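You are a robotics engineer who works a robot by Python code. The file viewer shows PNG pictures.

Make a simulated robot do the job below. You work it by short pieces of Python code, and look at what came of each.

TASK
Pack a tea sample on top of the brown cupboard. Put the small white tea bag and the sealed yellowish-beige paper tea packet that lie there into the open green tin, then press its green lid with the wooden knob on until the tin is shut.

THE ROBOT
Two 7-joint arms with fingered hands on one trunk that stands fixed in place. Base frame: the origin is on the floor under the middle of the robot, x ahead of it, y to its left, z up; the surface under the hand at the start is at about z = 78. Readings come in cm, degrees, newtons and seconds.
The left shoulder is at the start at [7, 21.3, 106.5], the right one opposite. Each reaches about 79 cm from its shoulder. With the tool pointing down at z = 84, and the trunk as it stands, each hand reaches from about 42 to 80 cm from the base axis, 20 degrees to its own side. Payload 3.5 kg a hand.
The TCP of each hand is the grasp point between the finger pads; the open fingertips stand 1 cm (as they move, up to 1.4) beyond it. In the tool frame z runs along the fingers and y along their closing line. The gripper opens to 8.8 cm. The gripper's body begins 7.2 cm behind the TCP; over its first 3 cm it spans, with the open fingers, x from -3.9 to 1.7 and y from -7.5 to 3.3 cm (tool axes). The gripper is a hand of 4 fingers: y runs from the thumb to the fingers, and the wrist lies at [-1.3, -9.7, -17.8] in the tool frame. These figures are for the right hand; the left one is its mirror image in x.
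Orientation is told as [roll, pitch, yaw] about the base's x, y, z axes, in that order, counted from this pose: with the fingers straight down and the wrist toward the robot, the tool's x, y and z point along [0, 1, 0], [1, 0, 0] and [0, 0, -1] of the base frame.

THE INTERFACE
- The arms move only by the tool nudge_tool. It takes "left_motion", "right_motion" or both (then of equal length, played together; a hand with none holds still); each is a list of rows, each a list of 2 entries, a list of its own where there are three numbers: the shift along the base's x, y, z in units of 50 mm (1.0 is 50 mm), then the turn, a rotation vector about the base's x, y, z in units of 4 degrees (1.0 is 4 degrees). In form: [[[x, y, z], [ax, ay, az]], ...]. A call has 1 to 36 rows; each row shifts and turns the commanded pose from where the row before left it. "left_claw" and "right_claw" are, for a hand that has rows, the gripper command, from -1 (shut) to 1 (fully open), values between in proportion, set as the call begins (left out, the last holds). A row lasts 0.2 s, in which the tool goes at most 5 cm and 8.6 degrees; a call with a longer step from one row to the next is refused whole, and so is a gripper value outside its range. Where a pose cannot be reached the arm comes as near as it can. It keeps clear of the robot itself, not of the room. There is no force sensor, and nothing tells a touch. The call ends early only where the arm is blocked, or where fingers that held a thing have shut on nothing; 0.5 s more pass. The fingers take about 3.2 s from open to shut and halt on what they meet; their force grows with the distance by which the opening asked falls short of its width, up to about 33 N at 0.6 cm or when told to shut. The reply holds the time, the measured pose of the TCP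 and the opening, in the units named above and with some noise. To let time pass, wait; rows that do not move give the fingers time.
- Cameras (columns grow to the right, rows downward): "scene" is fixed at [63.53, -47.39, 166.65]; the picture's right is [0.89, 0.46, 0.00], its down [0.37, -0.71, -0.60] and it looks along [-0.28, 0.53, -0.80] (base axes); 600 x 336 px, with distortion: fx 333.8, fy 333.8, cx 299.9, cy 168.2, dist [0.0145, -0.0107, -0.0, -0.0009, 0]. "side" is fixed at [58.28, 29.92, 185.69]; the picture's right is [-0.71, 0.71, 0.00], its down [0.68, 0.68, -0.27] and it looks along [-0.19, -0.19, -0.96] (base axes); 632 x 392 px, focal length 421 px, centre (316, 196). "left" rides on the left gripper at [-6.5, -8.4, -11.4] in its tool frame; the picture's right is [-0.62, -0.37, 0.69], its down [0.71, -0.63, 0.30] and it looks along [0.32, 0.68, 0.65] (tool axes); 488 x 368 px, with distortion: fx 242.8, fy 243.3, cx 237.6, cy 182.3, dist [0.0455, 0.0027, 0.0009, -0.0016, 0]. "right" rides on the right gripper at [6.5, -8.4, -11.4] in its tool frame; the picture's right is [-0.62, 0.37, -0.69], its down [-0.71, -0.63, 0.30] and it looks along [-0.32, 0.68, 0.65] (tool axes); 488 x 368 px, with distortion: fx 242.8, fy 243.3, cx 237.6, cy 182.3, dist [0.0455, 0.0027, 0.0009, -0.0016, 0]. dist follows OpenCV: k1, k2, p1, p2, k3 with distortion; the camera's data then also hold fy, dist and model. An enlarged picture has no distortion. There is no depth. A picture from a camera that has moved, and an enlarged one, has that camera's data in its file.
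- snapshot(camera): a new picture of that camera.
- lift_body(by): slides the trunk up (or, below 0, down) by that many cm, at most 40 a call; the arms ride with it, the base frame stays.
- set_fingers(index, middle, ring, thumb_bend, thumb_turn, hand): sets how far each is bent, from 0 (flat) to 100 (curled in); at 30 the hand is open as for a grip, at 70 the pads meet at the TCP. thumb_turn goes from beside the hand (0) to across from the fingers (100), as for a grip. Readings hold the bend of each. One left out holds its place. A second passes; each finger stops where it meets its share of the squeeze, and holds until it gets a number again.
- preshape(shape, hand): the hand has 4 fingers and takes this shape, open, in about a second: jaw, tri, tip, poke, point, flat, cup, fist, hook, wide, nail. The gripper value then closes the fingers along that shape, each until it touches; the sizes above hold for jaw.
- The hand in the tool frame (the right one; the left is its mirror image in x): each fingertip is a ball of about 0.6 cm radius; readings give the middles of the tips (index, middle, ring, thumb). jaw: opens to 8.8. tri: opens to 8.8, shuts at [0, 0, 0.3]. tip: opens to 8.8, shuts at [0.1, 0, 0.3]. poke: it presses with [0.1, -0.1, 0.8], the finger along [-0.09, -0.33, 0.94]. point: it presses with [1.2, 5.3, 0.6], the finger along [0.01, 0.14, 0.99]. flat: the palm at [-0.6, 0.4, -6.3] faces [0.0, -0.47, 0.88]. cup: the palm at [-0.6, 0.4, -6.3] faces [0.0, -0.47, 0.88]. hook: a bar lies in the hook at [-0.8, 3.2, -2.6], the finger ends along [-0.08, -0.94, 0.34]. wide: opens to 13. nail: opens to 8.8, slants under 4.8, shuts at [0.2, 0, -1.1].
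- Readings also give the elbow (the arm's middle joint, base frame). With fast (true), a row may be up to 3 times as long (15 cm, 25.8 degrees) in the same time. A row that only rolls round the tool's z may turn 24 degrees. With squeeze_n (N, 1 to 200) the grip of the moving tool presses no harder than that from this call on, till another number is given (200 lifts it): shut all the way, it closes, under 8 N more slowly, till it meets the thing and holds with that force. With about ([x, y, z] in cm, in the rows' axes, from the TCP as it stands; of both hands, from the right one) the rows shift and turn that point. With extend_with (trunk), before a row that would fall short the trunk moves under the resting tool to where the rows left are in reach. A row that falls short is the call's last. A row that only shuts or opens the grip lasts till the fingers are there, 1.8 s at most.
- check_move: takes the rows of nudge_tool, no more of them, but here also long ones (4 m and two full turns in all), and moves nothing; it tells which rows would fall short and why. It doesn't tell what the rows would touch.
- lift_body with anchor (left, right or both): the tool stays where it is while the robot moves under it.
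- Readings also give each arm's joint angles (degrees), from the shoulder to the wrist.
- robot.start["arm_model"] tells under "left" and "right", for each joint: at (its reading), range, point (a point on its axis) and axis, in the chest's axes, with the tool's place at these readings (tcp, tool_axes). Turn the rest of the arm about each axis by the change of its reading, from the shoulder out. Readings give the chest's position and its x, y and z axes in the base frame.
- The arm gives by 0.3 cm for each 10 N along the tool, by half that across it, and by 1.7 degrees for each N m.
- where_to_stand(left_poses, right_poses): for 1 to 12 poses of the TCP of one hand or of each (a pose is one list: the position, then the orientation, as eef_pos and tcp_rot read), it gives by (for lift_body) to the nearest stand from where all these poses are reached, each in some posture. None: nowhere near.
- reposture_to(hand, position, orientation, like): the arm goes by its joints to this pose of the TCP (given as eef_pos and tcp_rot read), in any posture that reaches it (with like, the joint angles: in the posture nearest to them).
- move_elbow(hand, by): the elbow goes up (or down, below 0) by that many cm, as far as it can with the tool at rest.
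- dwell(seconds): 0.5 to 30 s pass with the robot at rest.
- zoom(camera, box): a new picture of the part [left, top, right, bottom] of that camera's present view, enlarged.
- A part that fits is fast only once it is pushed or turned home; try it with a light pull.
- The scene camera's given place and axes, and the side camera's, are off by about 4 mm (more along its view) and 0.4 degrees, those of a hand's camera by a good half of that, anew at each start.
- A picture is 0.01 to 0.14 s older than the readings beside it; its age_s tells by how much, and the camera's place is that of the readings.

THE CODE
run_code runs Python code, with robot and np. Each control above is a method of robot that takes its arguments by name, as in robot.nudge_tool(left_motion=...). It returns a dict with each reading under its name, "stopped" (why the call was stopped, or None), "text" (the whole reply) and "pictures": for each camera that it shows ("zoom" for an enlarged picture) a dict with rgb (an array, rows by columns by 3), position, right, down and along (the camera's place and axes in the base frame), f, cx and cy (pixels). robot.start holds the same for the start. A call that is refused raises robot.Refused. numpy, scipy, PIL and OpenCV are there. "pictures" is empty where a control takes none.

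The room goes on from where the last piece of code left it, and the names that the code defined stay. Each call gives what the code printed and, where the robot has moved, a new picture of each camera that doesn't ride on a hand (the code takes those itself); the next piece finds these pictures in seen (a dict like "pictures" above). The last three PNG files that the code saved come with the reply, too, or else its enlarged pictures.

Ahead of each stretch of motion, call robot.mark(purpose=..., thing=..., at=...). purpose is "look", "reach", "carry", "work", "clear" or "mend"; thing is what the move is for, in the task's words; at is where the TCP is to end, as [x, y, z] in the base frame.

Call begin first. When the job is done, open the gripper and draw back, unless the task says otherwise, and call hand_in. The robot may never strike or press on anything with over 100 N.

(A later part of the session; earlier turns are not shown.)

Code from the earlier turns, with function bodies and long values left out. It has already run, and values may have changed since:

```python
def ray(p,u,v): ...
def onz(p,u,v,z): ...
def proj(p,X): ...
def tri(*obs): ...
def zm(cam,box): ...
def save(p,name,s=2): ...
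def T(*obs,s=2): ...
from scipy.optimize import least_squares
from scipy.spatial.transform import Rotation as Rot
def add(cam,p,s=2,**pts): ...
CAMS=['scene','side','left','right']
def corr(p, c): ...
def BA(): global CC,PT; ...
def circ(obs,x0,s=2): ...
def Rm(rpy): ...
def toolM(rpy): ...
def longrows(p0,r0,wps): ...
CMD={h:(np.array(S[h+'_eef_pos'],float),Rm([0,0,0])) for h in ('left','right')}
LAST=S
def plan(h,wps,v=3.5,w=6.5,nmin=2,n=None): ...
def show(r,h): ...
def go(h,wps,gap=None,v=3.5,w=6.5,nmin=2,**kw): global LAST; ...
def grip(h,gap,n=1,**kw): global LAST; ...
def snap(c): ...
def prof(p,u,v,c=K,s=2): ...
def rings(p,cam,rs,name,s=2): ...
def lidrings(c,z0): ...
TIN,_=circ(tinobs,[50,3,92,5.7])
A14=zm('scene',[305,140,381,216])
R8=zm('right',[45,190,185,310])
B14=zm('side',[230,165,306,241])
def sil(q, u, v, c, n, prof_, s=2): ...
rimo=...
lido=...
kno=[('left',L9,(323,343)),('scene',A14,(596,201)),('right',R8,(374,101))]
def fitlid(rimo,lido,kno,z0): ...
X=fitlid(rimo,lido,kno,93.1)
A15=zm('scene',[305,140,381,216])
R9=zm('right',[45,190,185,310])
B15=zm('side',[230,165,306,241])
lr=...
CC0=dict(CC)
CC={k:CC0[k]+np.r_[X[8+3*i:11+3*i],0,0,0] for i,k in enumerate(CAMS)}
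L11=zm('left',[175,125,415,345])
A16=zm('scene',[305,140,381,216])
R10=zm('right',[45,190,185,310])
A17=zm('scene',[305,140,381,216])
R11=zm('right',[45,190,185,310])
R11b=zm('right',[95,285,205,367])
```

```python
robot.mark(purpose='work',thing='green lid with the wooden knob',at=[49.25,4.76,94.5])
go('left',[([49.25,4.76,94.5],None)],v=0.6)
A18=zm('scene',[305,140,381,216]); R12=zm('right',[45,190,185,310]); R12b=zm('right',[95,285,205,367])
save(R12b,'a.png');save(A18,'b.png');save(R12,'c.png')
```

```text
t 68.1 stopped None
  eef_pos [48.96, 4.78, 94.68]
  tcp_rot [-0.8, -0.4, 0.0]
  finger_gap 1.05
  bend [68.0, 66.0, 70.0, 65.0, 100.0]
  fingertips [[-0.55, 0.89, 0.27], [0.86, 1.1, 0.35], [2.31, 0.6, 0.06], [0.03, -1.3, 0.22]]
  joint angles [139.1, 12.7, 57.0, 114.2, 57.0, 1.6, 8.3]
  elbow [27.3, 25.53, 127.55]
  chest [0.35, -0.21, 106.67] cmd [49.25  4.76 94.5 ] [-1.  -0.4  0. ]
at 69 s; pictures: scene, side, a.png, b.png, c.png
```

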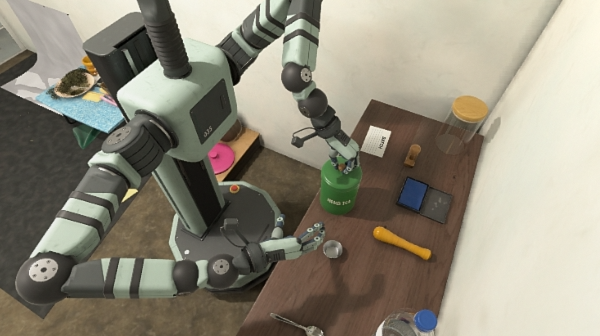

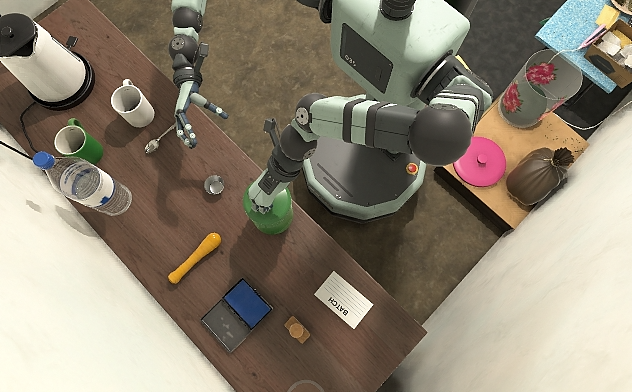

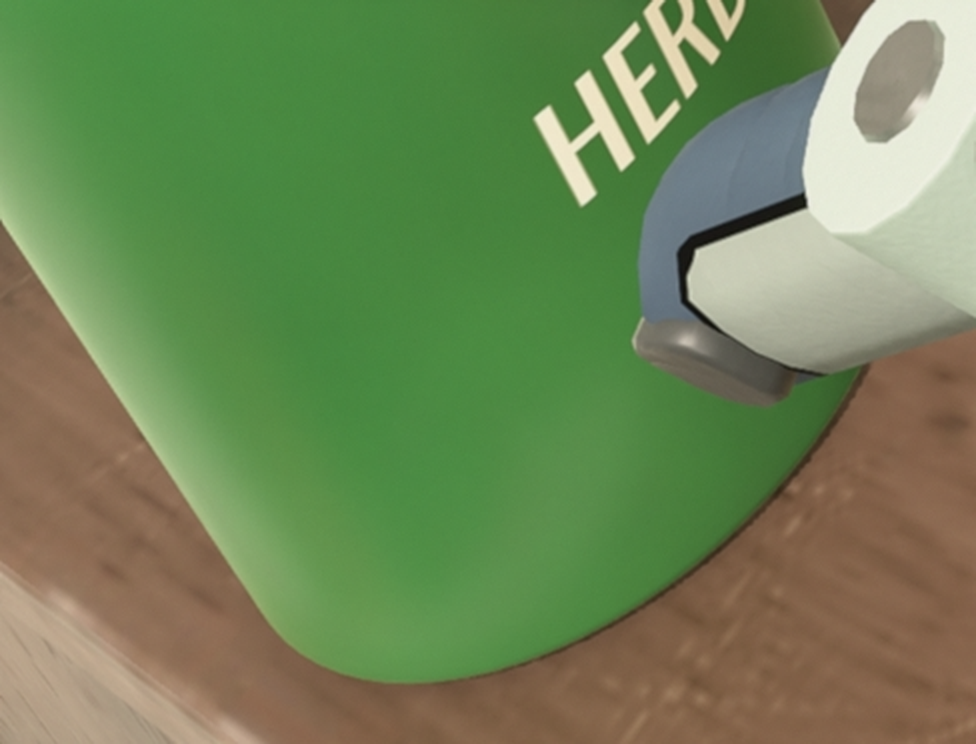

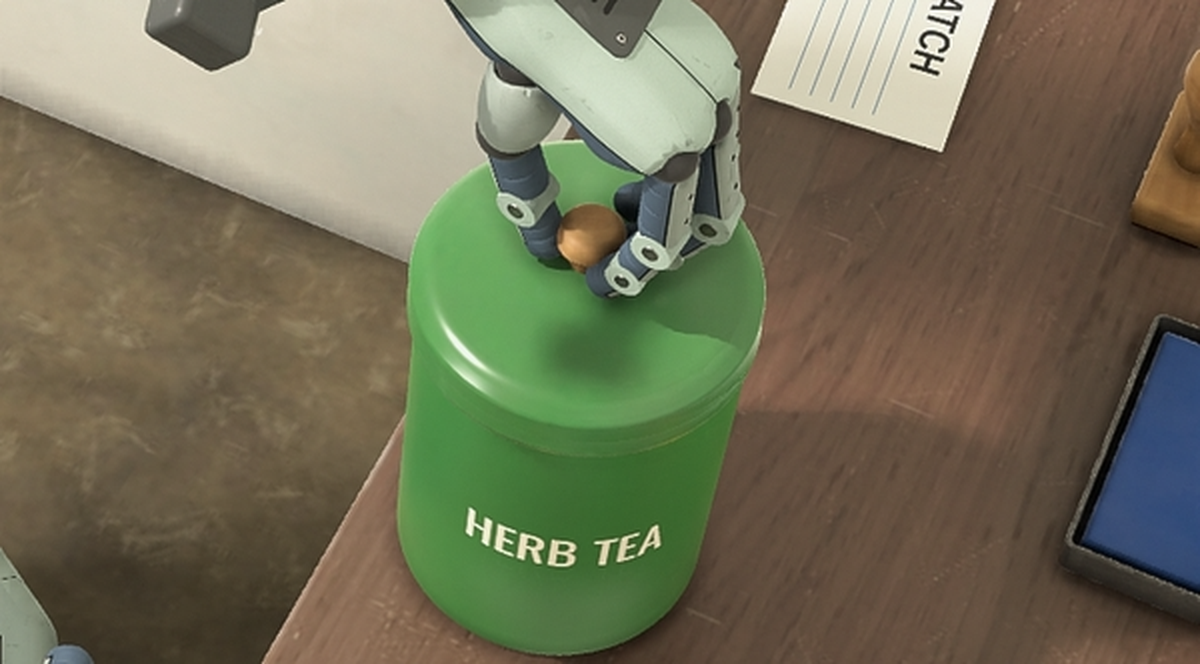

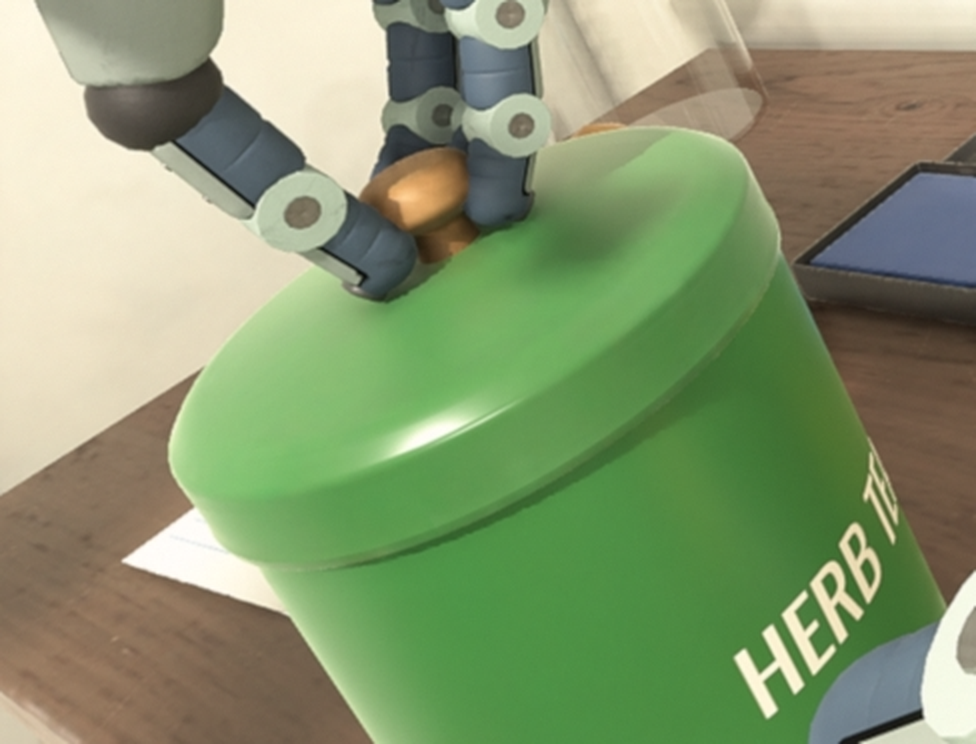

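```python
def lr_(z0,c=TIN): return [([c[0],c[1],z0],5.46,(255,0,0)),([c[0],c[1],z0+1.6],5.54,(255,255,0)),([c[0],c[1],z0+3.92],1.08,(0,0,255))]
rings(A17,'scene',lr_(TIN[2]-1.45),'a.png');rings(R11,'right',lr_(TIN[2]-1.45),'b.png')
B18=zm('side',[230,165,306,241]); rings(B18,'side',lr_(TIN[2]-0.45),'c.png')
for A,a,Rr,b in [(A14,(596,201),R8,(374,101)),(A16,(595,252),R10,(446,220)),(A17,(592,256),R11,(454,226)),(A18,(590,236),R12,(418,189))]:
    print(T((corr(A,CC['scene']),*a),(corr(Rr,CC['right']),*b)))
print(LAST['text'])
```

```text
(array([48.97,  4.62, 97.08]), [0.0, 0.0])
(array([49.14,  4.87, 94.31]), [0.01, 0.01])
(array([49.09,  4.76, 94.22]), [0.0, 0.0])
(array([48.95,  4.71, 95.2 ]), [0.01, 0.01])
time: 68.1
left_eef_pos: [48.96, 4.78, 94.68]
left_tcp_rot: [-0.8, -0.4, 0.0]
left_finger_gap: 1.05
left_shape: jaw
left_bend: [68.0, 66.0, 70.0, 65.0, 100.0]
left_fingertips: [[-0.55, 0.89, 0.27], [0.86, 1.1, 0.35], [2.31, 0.6, 0.06], [0.03, -1.3, 0.22]]
left_joint angles: [139.1, 12.7, 57.0, 114.2, 57.0, 1.6, 8.3]
left_elbow: [27.3, 25.53, 127.55]
right_eef_pos: [47.5, -15.27, 97.08]
right_tcp_rot: [72.0, -12.9, 5.2]
right_finger_gap: 8.18
right_shape: jaw
right_bend: [31.0, 30.0, 30.0, 34.0, 97.0]
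right_fingertips: [[0.44, 4.77, 0.33], [-0.89, 4.91, 0.3], [-2.29, 5.09, -0.04], [-0.04, -5.02, 0.06]]
right_joint angles: [110.3, 78.0, 50.3, 120.0, -11.3, -14.5, -29.3]
right_elbow: [15.51, -49.81, 107.94]
left joints allow a turn about the tool's z of: [220.0, -60.0]
trunk travel left (down, up): [-62.8, 21.2]
chest position: [0.35, -0.21, 106.67]
chest axes: [[1.0, 0.0, -0.0028], [0.0, 1.0, 0.0013], [0.0028, -0.0013, 1.0]]
at 71 s; pictures: a.png, b.png, c.png
```

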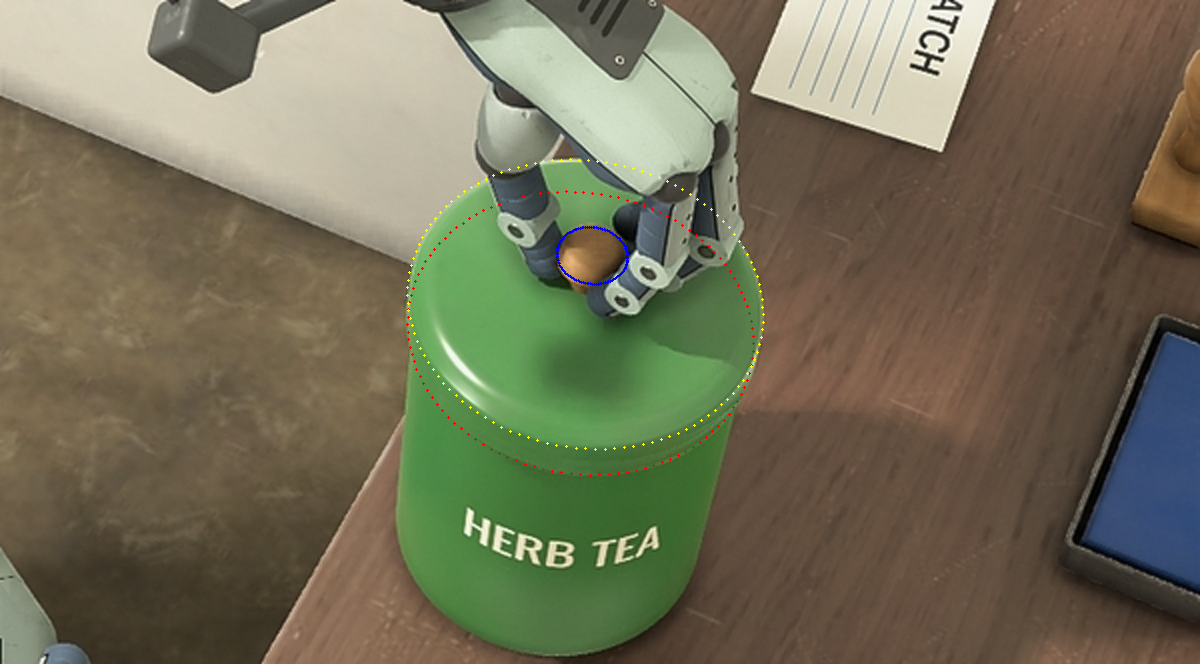

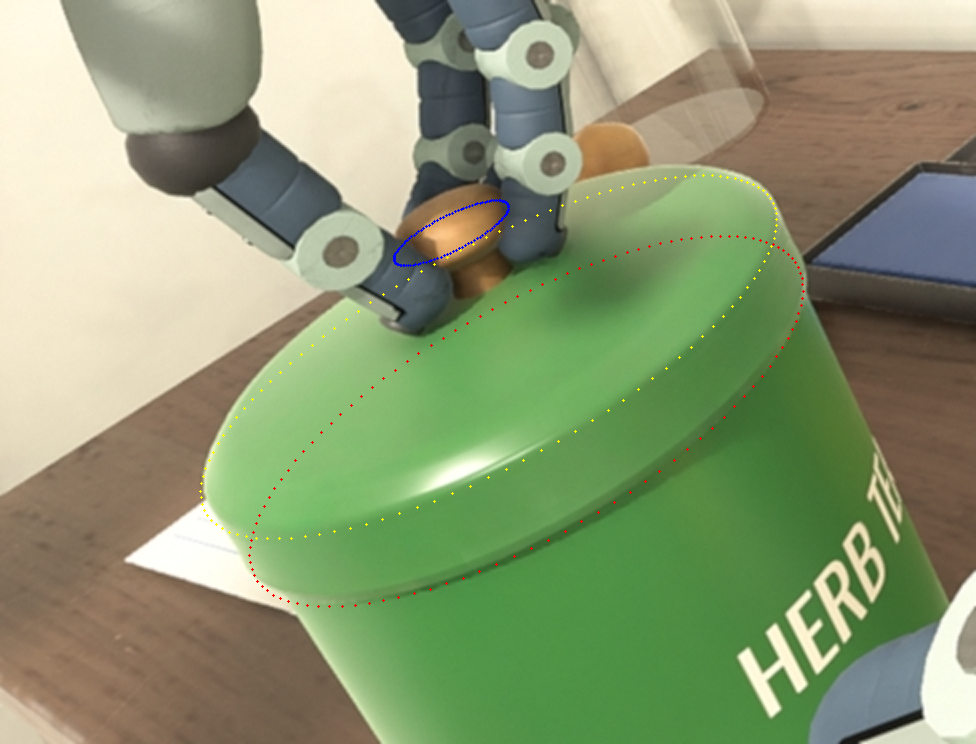

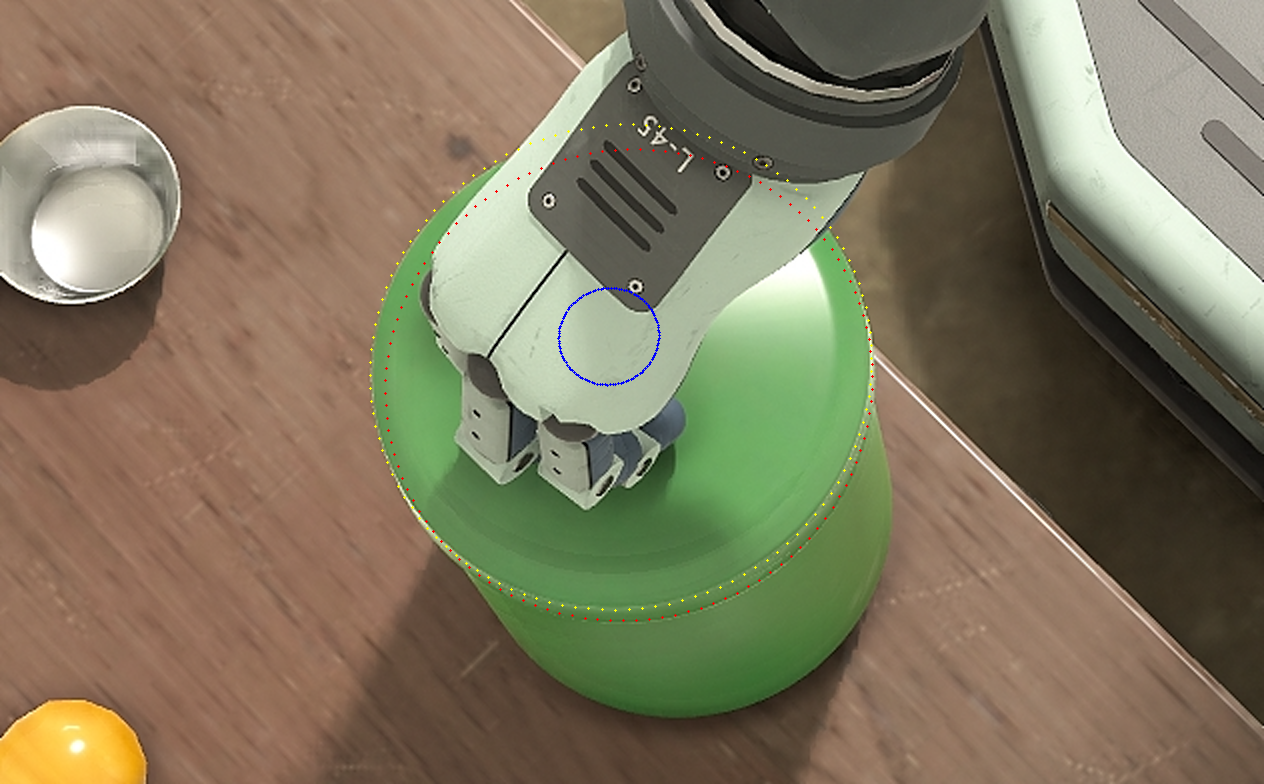

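```python
robot.mark(purpose='work',thing='green lid with the wooden knob',at=[49.35,4.85,92.05])
go('left',[([49.33,4.8,95.7],None)],v=0.8)
go('left',[([49.33,4.8,93.7],None),([49.4,4.9,92.05],[-0.7,0.0,0])],v=0.45)
A19=zm('scene',[305,140,381,216]); R13=zm('right',[45,190,185,310])
go('left',[([49.3,4.8,93.5],[-1.0,-0.4,0])],v=0.6)
A20=zm('scene',[305,140,381,216]); R14=zm('right',[45,190,185,310])
rings(A19,'scene',lr_(TIN[2]-1.45),'a.png');rings(R13,'right',lr_(TIN[2]-1.45),'b.png');rings(R14,'right',lr_(TIN[2]-1.45),'c.png')
```

```text
t 72.3 stopped None
  eef_pos [49.1, 4.77, 95.82]
  tcp_rot [-0.9, -0.4, 0.0]
  finger_gap 1.1
  bend [68.0, 67.0, 70.0, 65.0, 100.0]
  fingertips [[-0.55, 0.89, 0.27], [0.89, 0.97, 0.21], [2.31, 0.6, 0.06], [-0.1, -1.17, 0.19]]
  joint angles [140.3, 13.0, 57.4, 113.1, 57.3, -0.3, 7.2]
  elbow [26.83, 25.71, 128.17]
  chest [0.35, -0.21, 106.68] cmd [49.33  4.8  95.7 ] [-1.  -0.4  0. ]
t 74.8 stopped None
  eef_pos [49.23, 4.75, 94.36]
  tcp_rot [-1.3, -0.5, 0.0]
  finger_gap 1.23
  bend [63.0, 60.0, 70.0, 64.0, 100.0]
  fingertips [[-0.72, 1.14, 0.41], [1.11, 1.49, 0.43], [2.31, 0.6, 0.06], [0.1, -0.78, 0.02]]
  joint angles [137.9, 12.4, 56.0, 112.8, 55.8, 2.1, 7.4]
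  elbow [27.82, 25.43, 127.02]
  chest [-0.25, -0.19, 106.61] cmd [49.4   4.9  92.05] [-0.7  0.   0. ]
t 76.6 stopped None
  eef_pos [49.27, 4.78, 94.36]
  tcp_rot [-1.1, -0.2, -0.1]
  finger_gap 1.18
  bend [64.0, 61.0, 70.0, 64.0, 100.0]
  fingertips [[-0.72, 1.14, 0.41], [1.06, 1.54, 0.48], [2.31, 0.6, 0.06], [-0.04, -0.73, -0.03]]
  joint angles [137.9, 13.0, 57.1, 113.3, 57.0, 1.9, 7.3]
  elbow [27.68, 25.71, 127.23]
  chest [0.12, -0.12, 106.47] cmd [49.3  4.8 93.5] [-1.  -0.4  0. ]
at 77 s; pictures: scene, side, a.png, b.png, c.png
```

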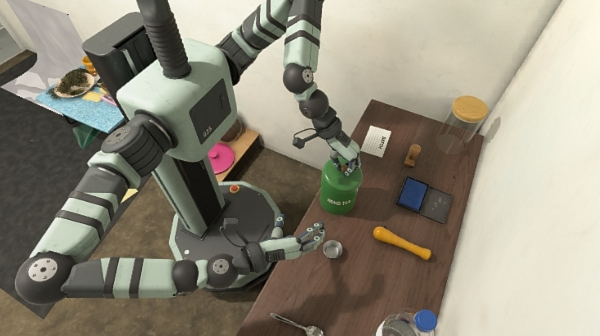

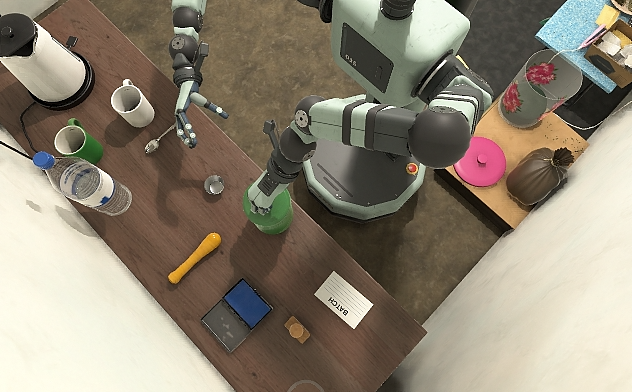

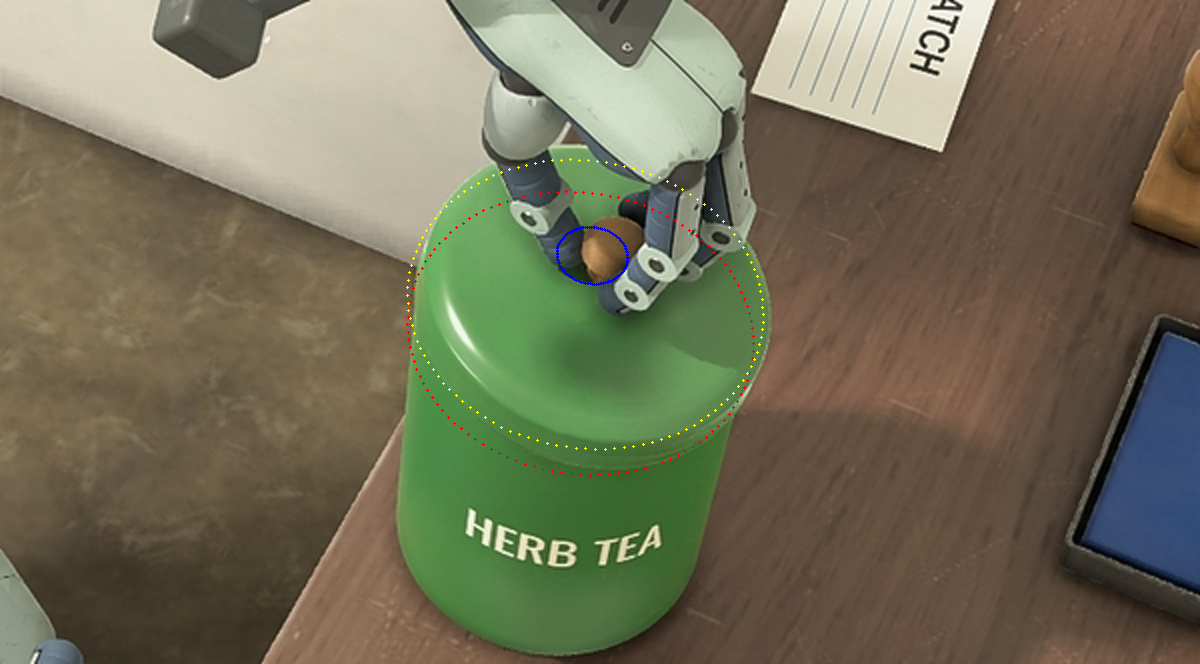

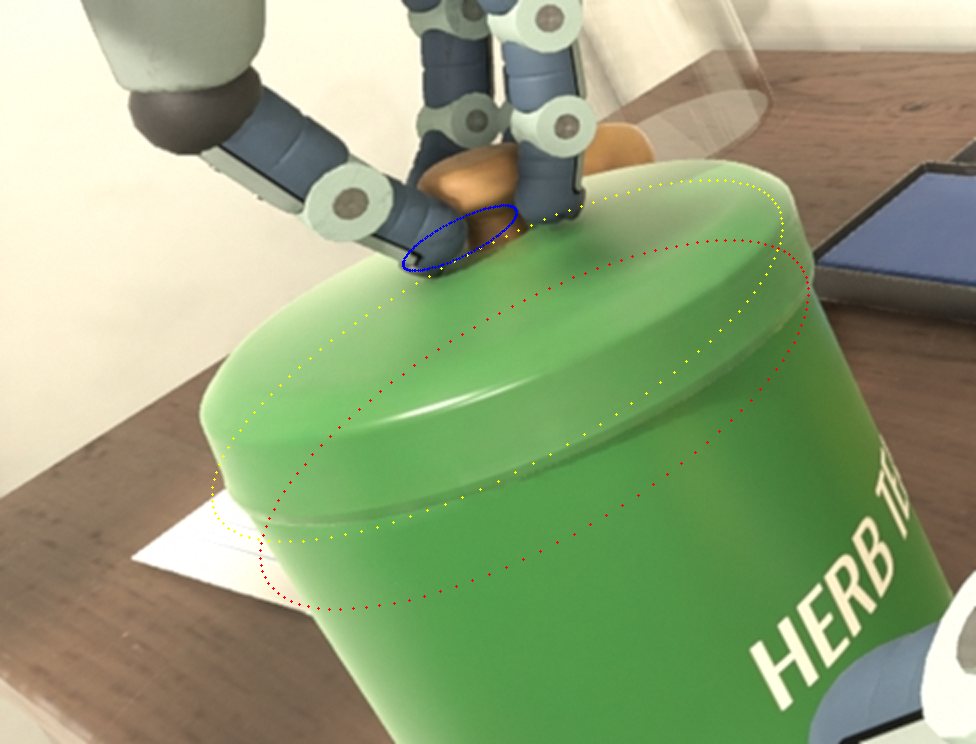

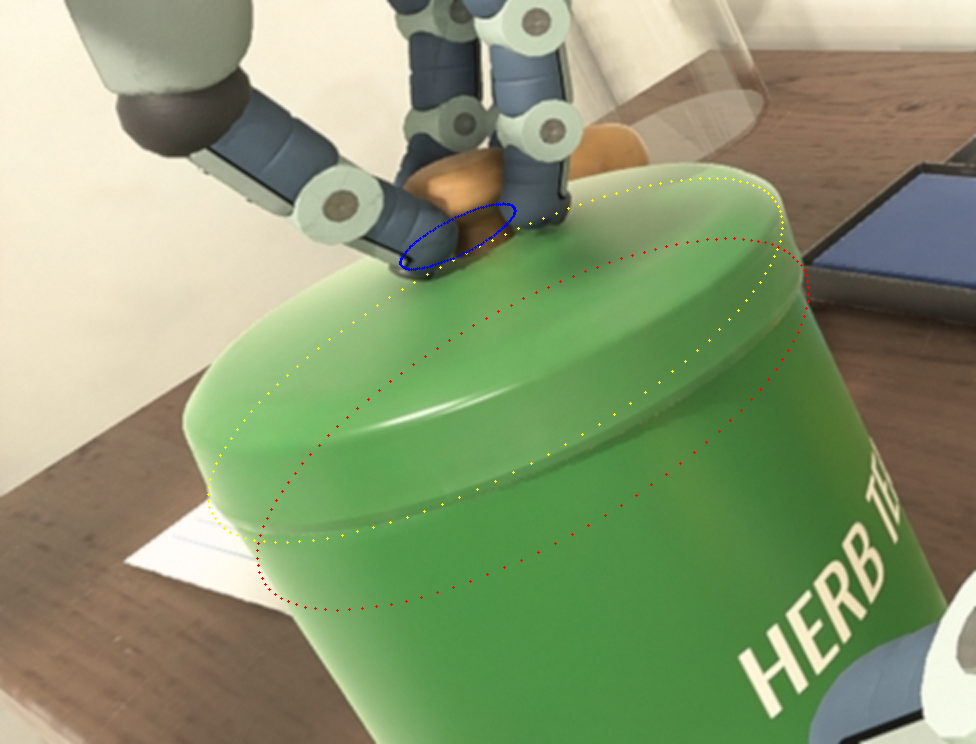

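```python
robot.mark(purpose='mend',thing='green lid with the wooden knob',at=[49.2,4.8,96.3])
go('left',[([49.2,4.8,96.3],None)],v=0.8)
L21=zm('left',[175,125,415,345]); A21=zm('scene',[305,140,381,216]); R21=zm('right',[45,190,185,310]); B21=zm('side',[230,165,306,241])
save(B21,'a.png');save(A21,'b.png');save(R21,'c.png')
```

```text
t 79.2 stopped None
  eef_pos [48.99, 4.81, 96.53]
  tcp_rot [-0.6, -0.2, 0.0]
  finger_gap 1.03
  bend [65.0, 62.0, 70.0, 65.0, 100.0]
  fingertips [[-0.7, 1.1, 0.46], [1.04, 1.46, 0.39], [2.28, 0.47, -0.02], [-0.01, -0.82, 0.11]]
  joint angles [140.9, 13.3, 58.2, 112.9, 58.1, -1.6, 6.8]
  elbow [26.57, 25.51, 128.44]
  chest [0.32, -0.23, 106.65] cmd [49.2  4.8 96.3] [-1.  -0.4  0. ]
at 80 s; pictures: scene, side, a.png, b.png, c.png
```

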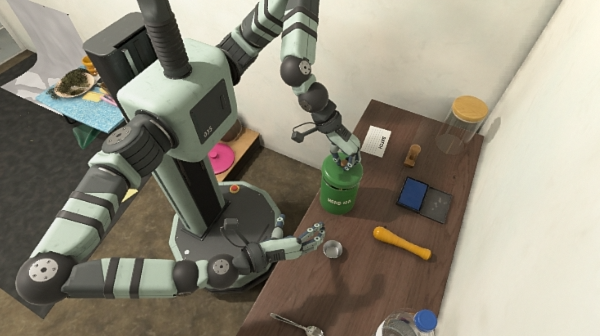

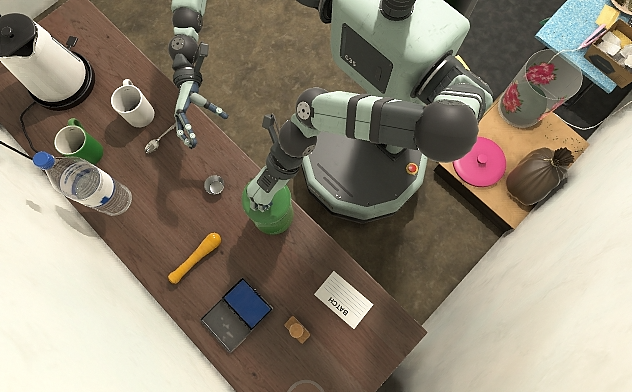

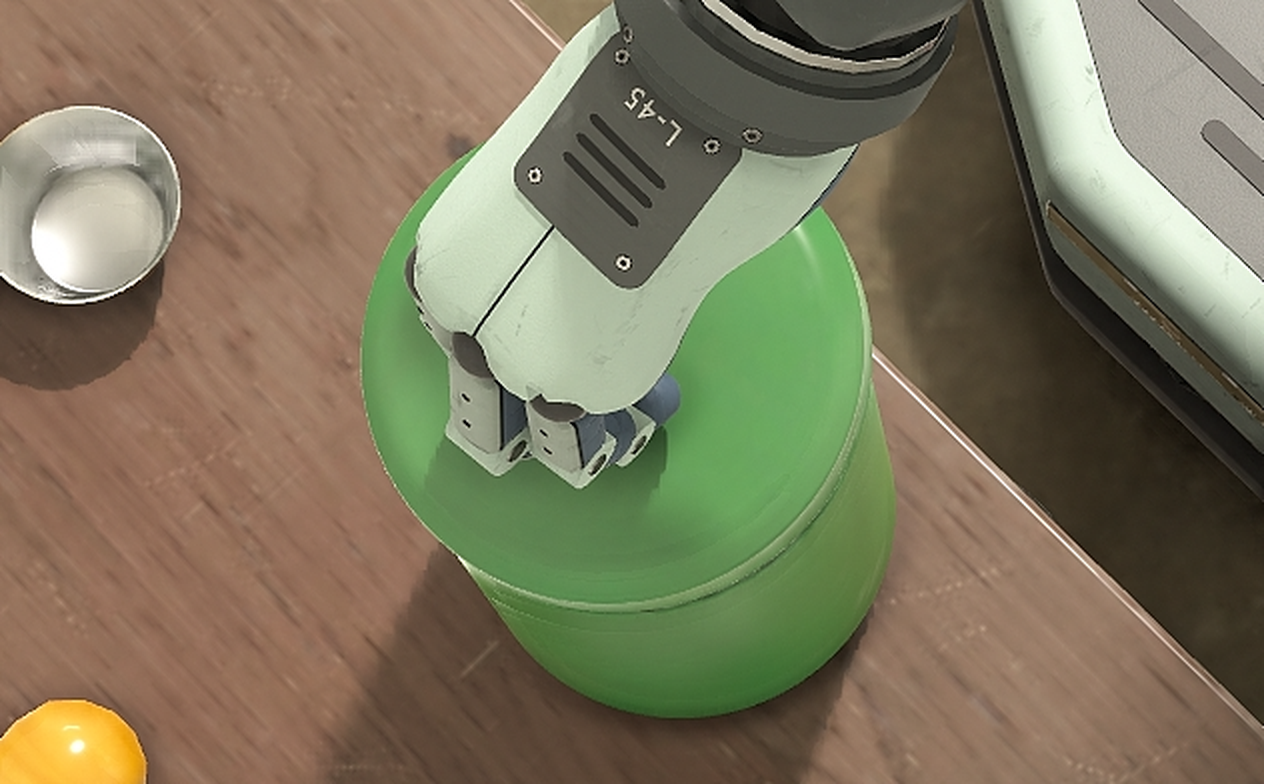

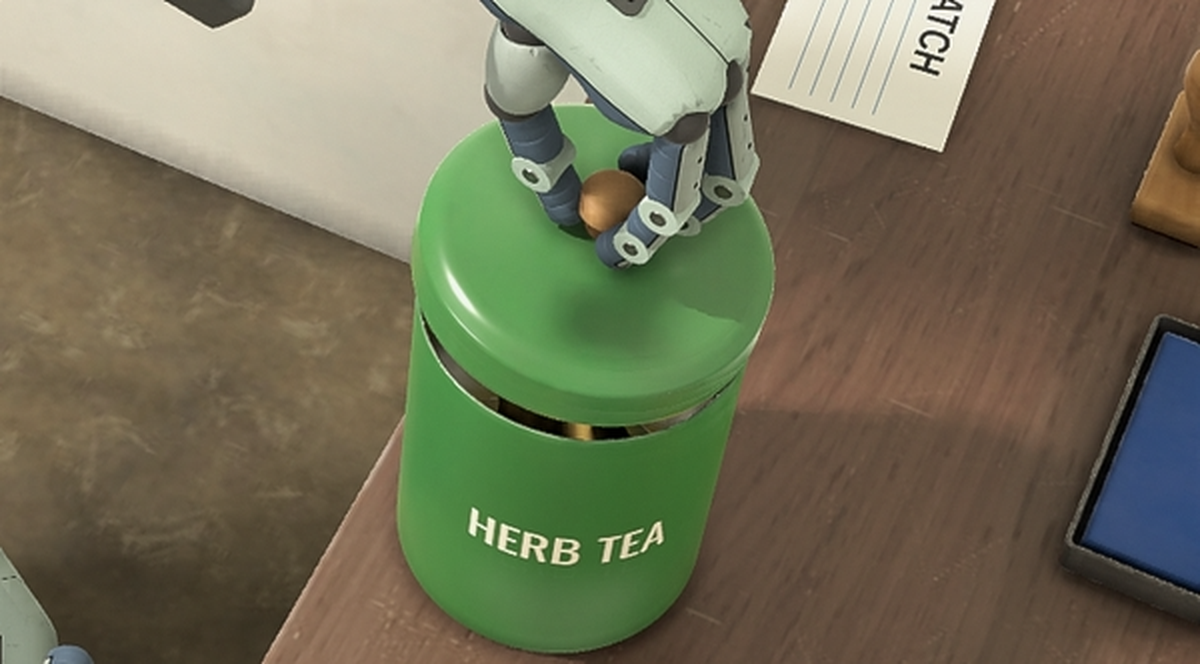

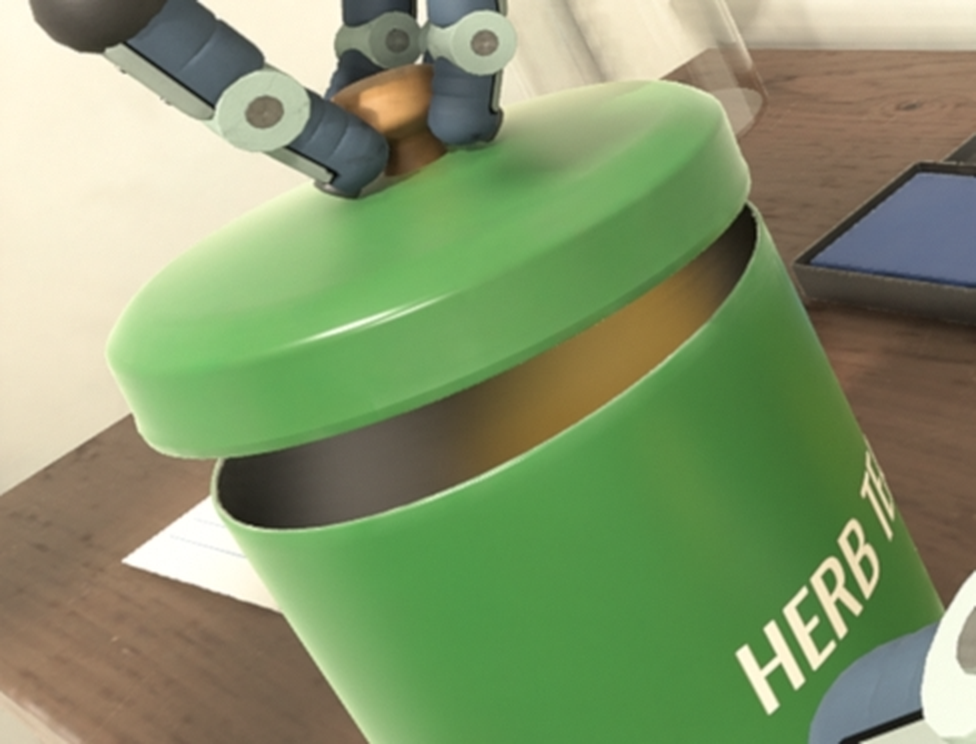

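```python
from scipy.spatial import ConvexHull
from scipy.ndimage import map_coordinates, gaussian_filter
UP=np.array([0,0,1.])
LP=[(5.46,0),(5.54,0.2),(5.54,1.59),(5.24,1.84)]
def hull(q,c,n,pr,s=2):
    a=np.linspace(0,2*np.pi,240,endpoint=False)
    e1=np.cross([0,1,0],n);e1/=np.linalg.norm(e1);e2=np.cross(n,e1)
    P=np.vstack([c+h*n+r*(np.outer(np.cos(a),e1)+np.outer(np.sin(a),e2)) for r,h in pr])
    return ConvexHull(proj(q,P)*s).equations
def refine(p,H,pts,w=4,s=2):
    im=np.asarray(p['rgb']).astype(float); out=[]
    for uv in np.array(pts,float):
        nrm=H[np.argmax(H[:,:2]@uv+H[:,2]),:2]; tg=np.array([-nrm[1],nrm[0]])
        t=np.arange(-w-2,w+2.01,0.25); pr=0
        for k in (-4,-2,0,2,4):
            xy=(uv+np.outer(t,nrm)+k*tg)/s-0.5
            pr=pr+np.stack([map_coordinates(im[...,ch],[xy[:,1],xy[:,0]],order=1) for ch in range(3)],1)
        g=np.linalg.norm(pr[16:]-pr[:-16],axis=1); tt=t[8:-8]; ww=np.clip(g-0.8*g.max(),0,None)
        out.append(uv+nrm*(tt@ww/ww.sum()))
    return np.array(out)
def fit2(tino,lido,kno,x0,lab=''):
    TP={'rim':[(5.27,0)],'body':[(5.27,0),(5.27,-13.25),(5.15,-13.44)]}
    def un(x):
        n=np.array([x[3],x[4],1.]); n/=np.linalg.norm(n)
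        cc=dict(CC); cc['right']=CC['right']+np.r_[x[7:10],0,0,0]
        return x[:3],n,np.r_[x[5:7],TIN[2]],cc
    x=np.r_[x0,TIN[:2],0,0,0]
    for it in range(2):
        c,n,t,cc=un(x)
        to=[(k,p,w,refine(p,hull(corr(p,cc[k]),t,UP,TP[w]),pts) if (it and w=='body') else np.array(pts,float)) for k,p,w,pts in tino]
        lo=[(k,p,refine(p,hull(corr(p,cc[k]),c,n,LP),pts) if it else np.array(pts,float)) for k,p,pts in lido]
        def f(x):
            c,n,t,cc=un(x); out=[x[7:10]/0.08]
            for k,p,w,pts in to:
                H=hull(corr(p,cc[k]),t,UP,TP[w]); out.append((pts@H[:,:2].T+H[:,2]).max(1)/1.5)
            for k,p,pts in lo:
                H=hull(corr(p,cc[k]),c,n,LP); out.append((pts@H[:,:2].T+H[:,2]).max(1)/1.5)
            for k,p,uv in kno: out.append((proj(corr(p,cc[k]),c+3.95*n)[0]*2-uv)/3)
            return np.concatenate(out)
        r=least_squares(f,x,loss='soft_l1'); x=r.x
    print(lab,'tin',x[5:7],'lid-rim',x[:3]-np.r_[x[5:7],TIN[2]],'tilt',np.degrees(x[3:5]),'rms',np.sqrt(np.mean(r.fun**2)).round(2)); return x
tino14=[('scene',A14,'body',[(396,500),(401,440),(410,575),(470,635),(560,655),(640,640),(690,595),(716,470),(706,530)]),('side',B14,'body',[(893,500),(882,410),(680,714),(800,672),(865,600),(560,680),(500,607)]),('right',R8,'rim',rimo[2][2]),('scene',A14,'rim',[(580,442),(500,420),(440,364),(660,433),(715,399)])]
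Xr=fit2(tino14,lido[:3],kno[1:],X[:5],'first hover')
tino21=[('scene',A21,'body',[(398,500),(403,440),(412,575),(472,634),(560,653),(640,639),(691,594),(717,470),(707,530)]),('side',B21,'body',[(896,500),(885,410),(680,718),(802,675),(868,602),(560,682),(502,607)]),('right',R21,'rim',[(215,492),(232,519),(290,530),(400,510),(500,467),(600,408),(700,329),(750,260),(756,222)]),('scene',A21,'rim',[(580,440),(500,417),(442,361),(660,432),(715,398)])]
lido21=[('scene',A21,[(413,265),(775,262),(575,104),(450,153),(580,423),(500,397),(445,350),(660,419),(720,388)]),
 ('side',B21,[(360,360),(376,272),(420,198),(380,455),(420,520),(872,330),(850,250),(620,611),(700,597),(780,551),(560,604)]),
 ('right',R21,[(124,390),(137,420),(170,452),(230,457),(320,440),(420,407),(520,363),(620,309),(700,254),(750,188),(735,142)])]
X2=fit2(tino21,lido21,[('scene',A21,(613,202)),('right',R21,(391,103))],np.r_[49.05,4.9,93.1,0.08,0],'now')
```

```text
first hover tin [49.06  4.87] lid-rim [-0.09 -0.1   1.38] tilt [ 0.41 -0.35] rms 1.4
now tin [49.06  4.97] lid-rim [-0.1  -0.06  1.16] tilt [6.12 2.9 ] rms 1.48
at 80 s; pictures: none, as the robot has not moved
```

```python
def align(x,dz):
    n=np.array([x[3],x[4],1.]); n/=np.linalg.norm(n)
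    dR=Rot.from_rotvec(np.cross(n,UP))
    tcp=np.array(LAST['left_eef_pos']); new=np.r_[x[5:7],TIN[2]+dz]+dR.apply(tcp-x[:3])
    return CMD['left'][0]+new-tcp, dR*CMD['left'][1], new
p,Rn,want=align(X2,0.3); print(p,Rn.as_euler('xyz',degrees=True),want)
robot.mark(purpose='mend',thing='green lid with the wooden knob',at=p.tolist())
go('left',[(p,Rn)],v=0.5,w=2.5)
A22=zm('scene',[305,140,381,216]); R22=zm('right',[45,190,185,310]); B22=zm('side',[230,165,306,241])
t=X2[5:7]
rings(B22,'side',lr_(TIN[2]+0.25,t),'a.png');rings(A22,'scene',lr_(TIN[2]+0.25,t),'b.png');rings(R22,'right',lr_(TIN[2]+0.25,t),'c.png')
```

```text
[48.91  4.67 95.41] [ 1.89 -6.47 -0.17] [48.7   4.68 95.64]
t 81.8 stopped None
  eef_pos [48.66, 4.73, 95.62]
  tcp_rot [2.0, -6.4, -0.3]
  finger_gap 1.02
  bend [65.0, 62.0, 70.0, 65.0, 100.0]
  fingertips [[-0.7, 1.13, 0.25], [1.04, 1.46, 0.39], [2.28, 0.47, -0.02], [-0.01, -0.82, 0.11]]
  joint angles [141.6, 9.8, 57.5, 117.9, 60.0, 6.5, 12.7]
  elbow [26.36, 24.21, 128.81]
  chest [0.31, -0.23, 106.65] cmd [48.91  4.67 95.41] [ 1.89 -6.47 -0.17]
at 83 s; pictures: scene, side, a.png, b.png, c.png
```

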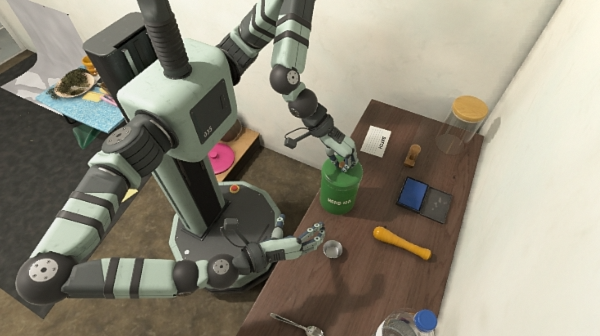

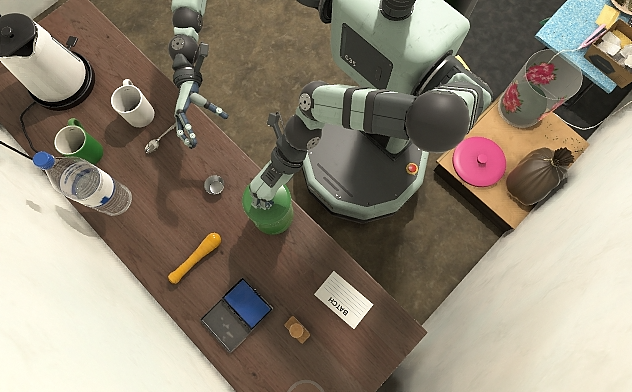

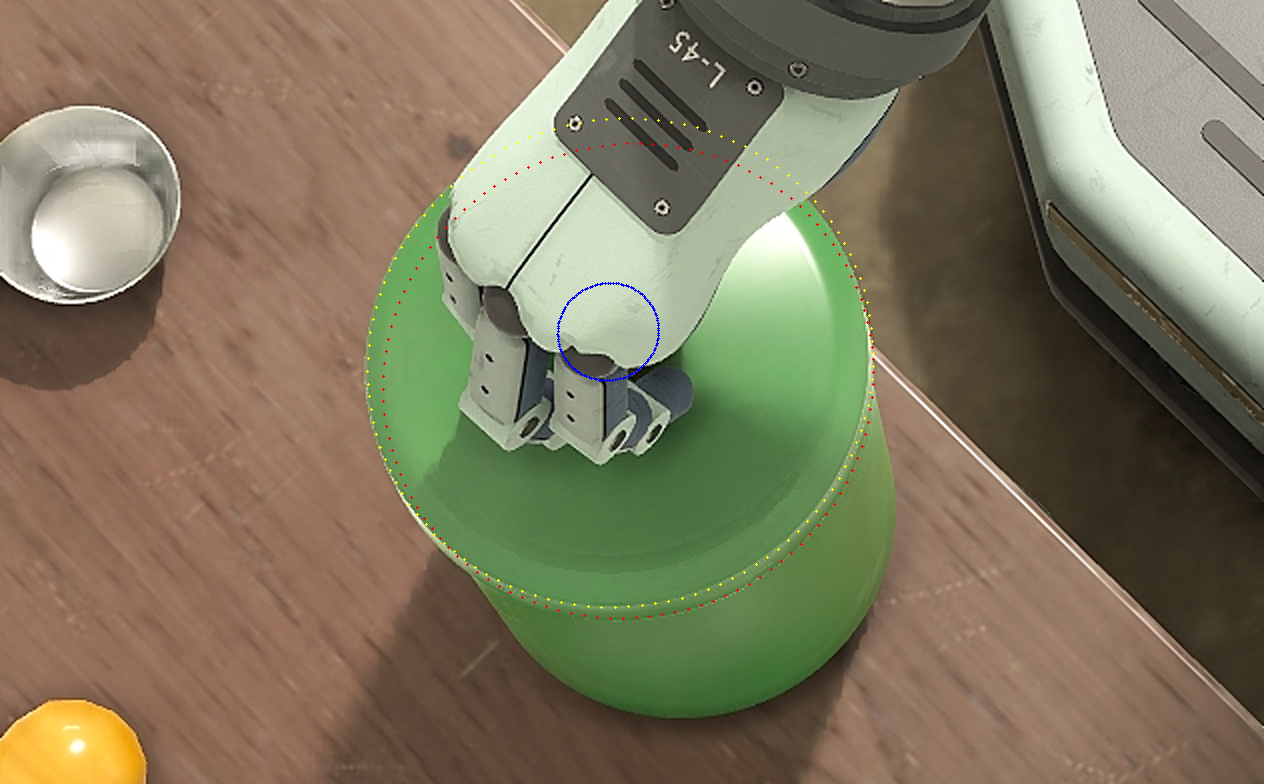

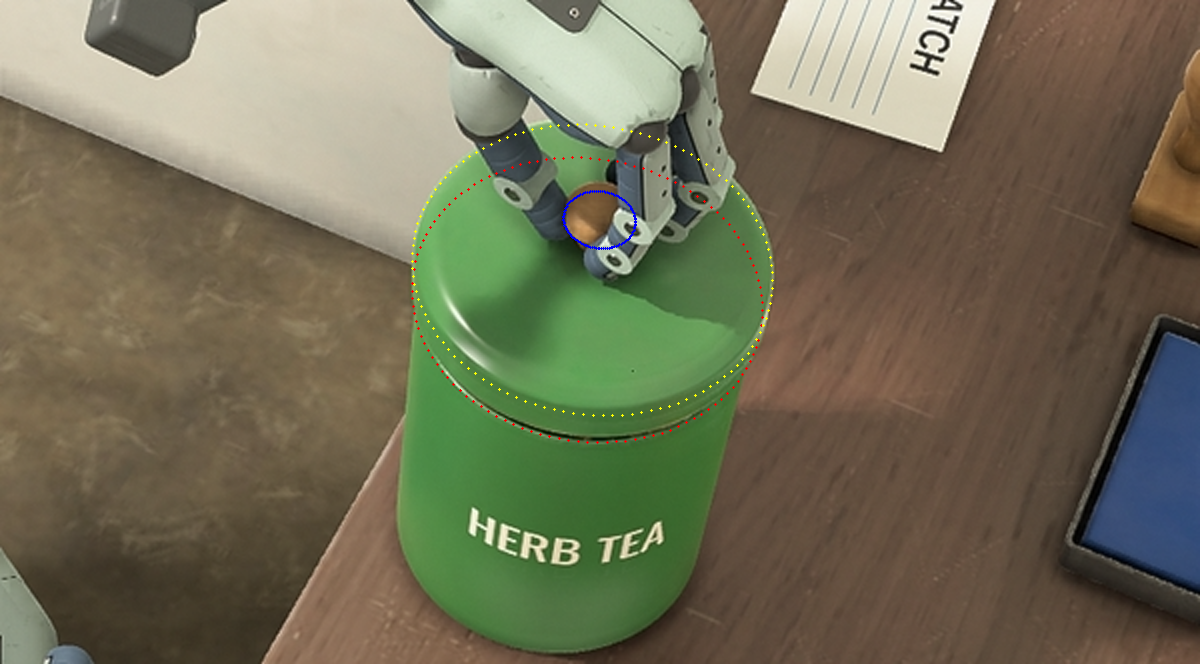

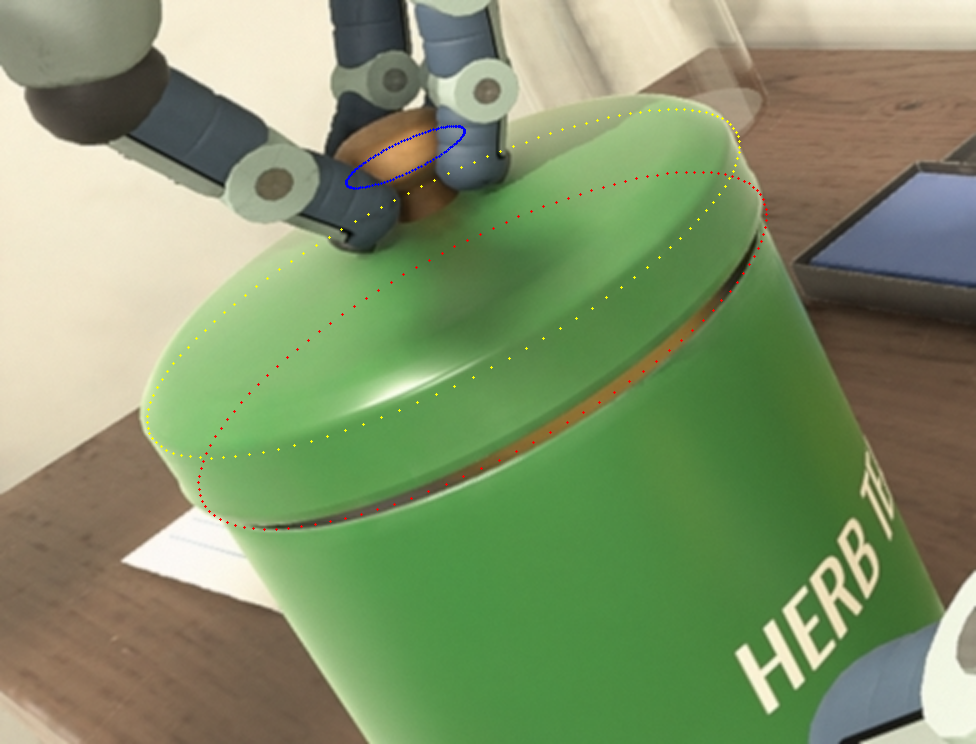

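```python
p=CMD['left'][0]+[0.0,0.0,-1.35]
robot.mark(purpose='work',thing='green lid with the wooden knob',at=p.tolist())
go('left',[(p,None)],v=0.35)
A23=zm('scene',[305,140,381,216]); R23=zm('right',[45,190,185,310]); B23=zm('side',[230,165,306,241])
rings(B23,'side',lr_(TIN[2]-1.05,t),'a.png');rings(A23,'scene',lr_(TIN[2]-1.05,t),'b.png');rings(R23,'right',lr_(TIN[2]-1.05,t),'c.png')
```

```text
t 84.5 stopped None
  eef_pos [48.65, 4.7, 94.12]
  tcp_rot [2.0, -6.3, -0.2]
  finger_gap 1.05
  bend [64.0, 61.0, 70.0, 66.0, 100.0]
  fingertips [[-0.57, 1.17, 0.43], [1.19, 1.45, 0.45], [2.28, 0.47, -0.02], [0.03, -0.67, 0.05]]
  joint angles [139.9, 9.0, 56.5, 118.3, 59.4, 8.6, 13.7]
  elbow [27.19, 23.53, 128.08]
  chest [0.3, -0.25, 106.65] cmd [48.91  4.67 94.06] [ 1.89 -6.47 -0.17]
at 85 s; pictures: scene, side, a.png, b.png, c.png
```

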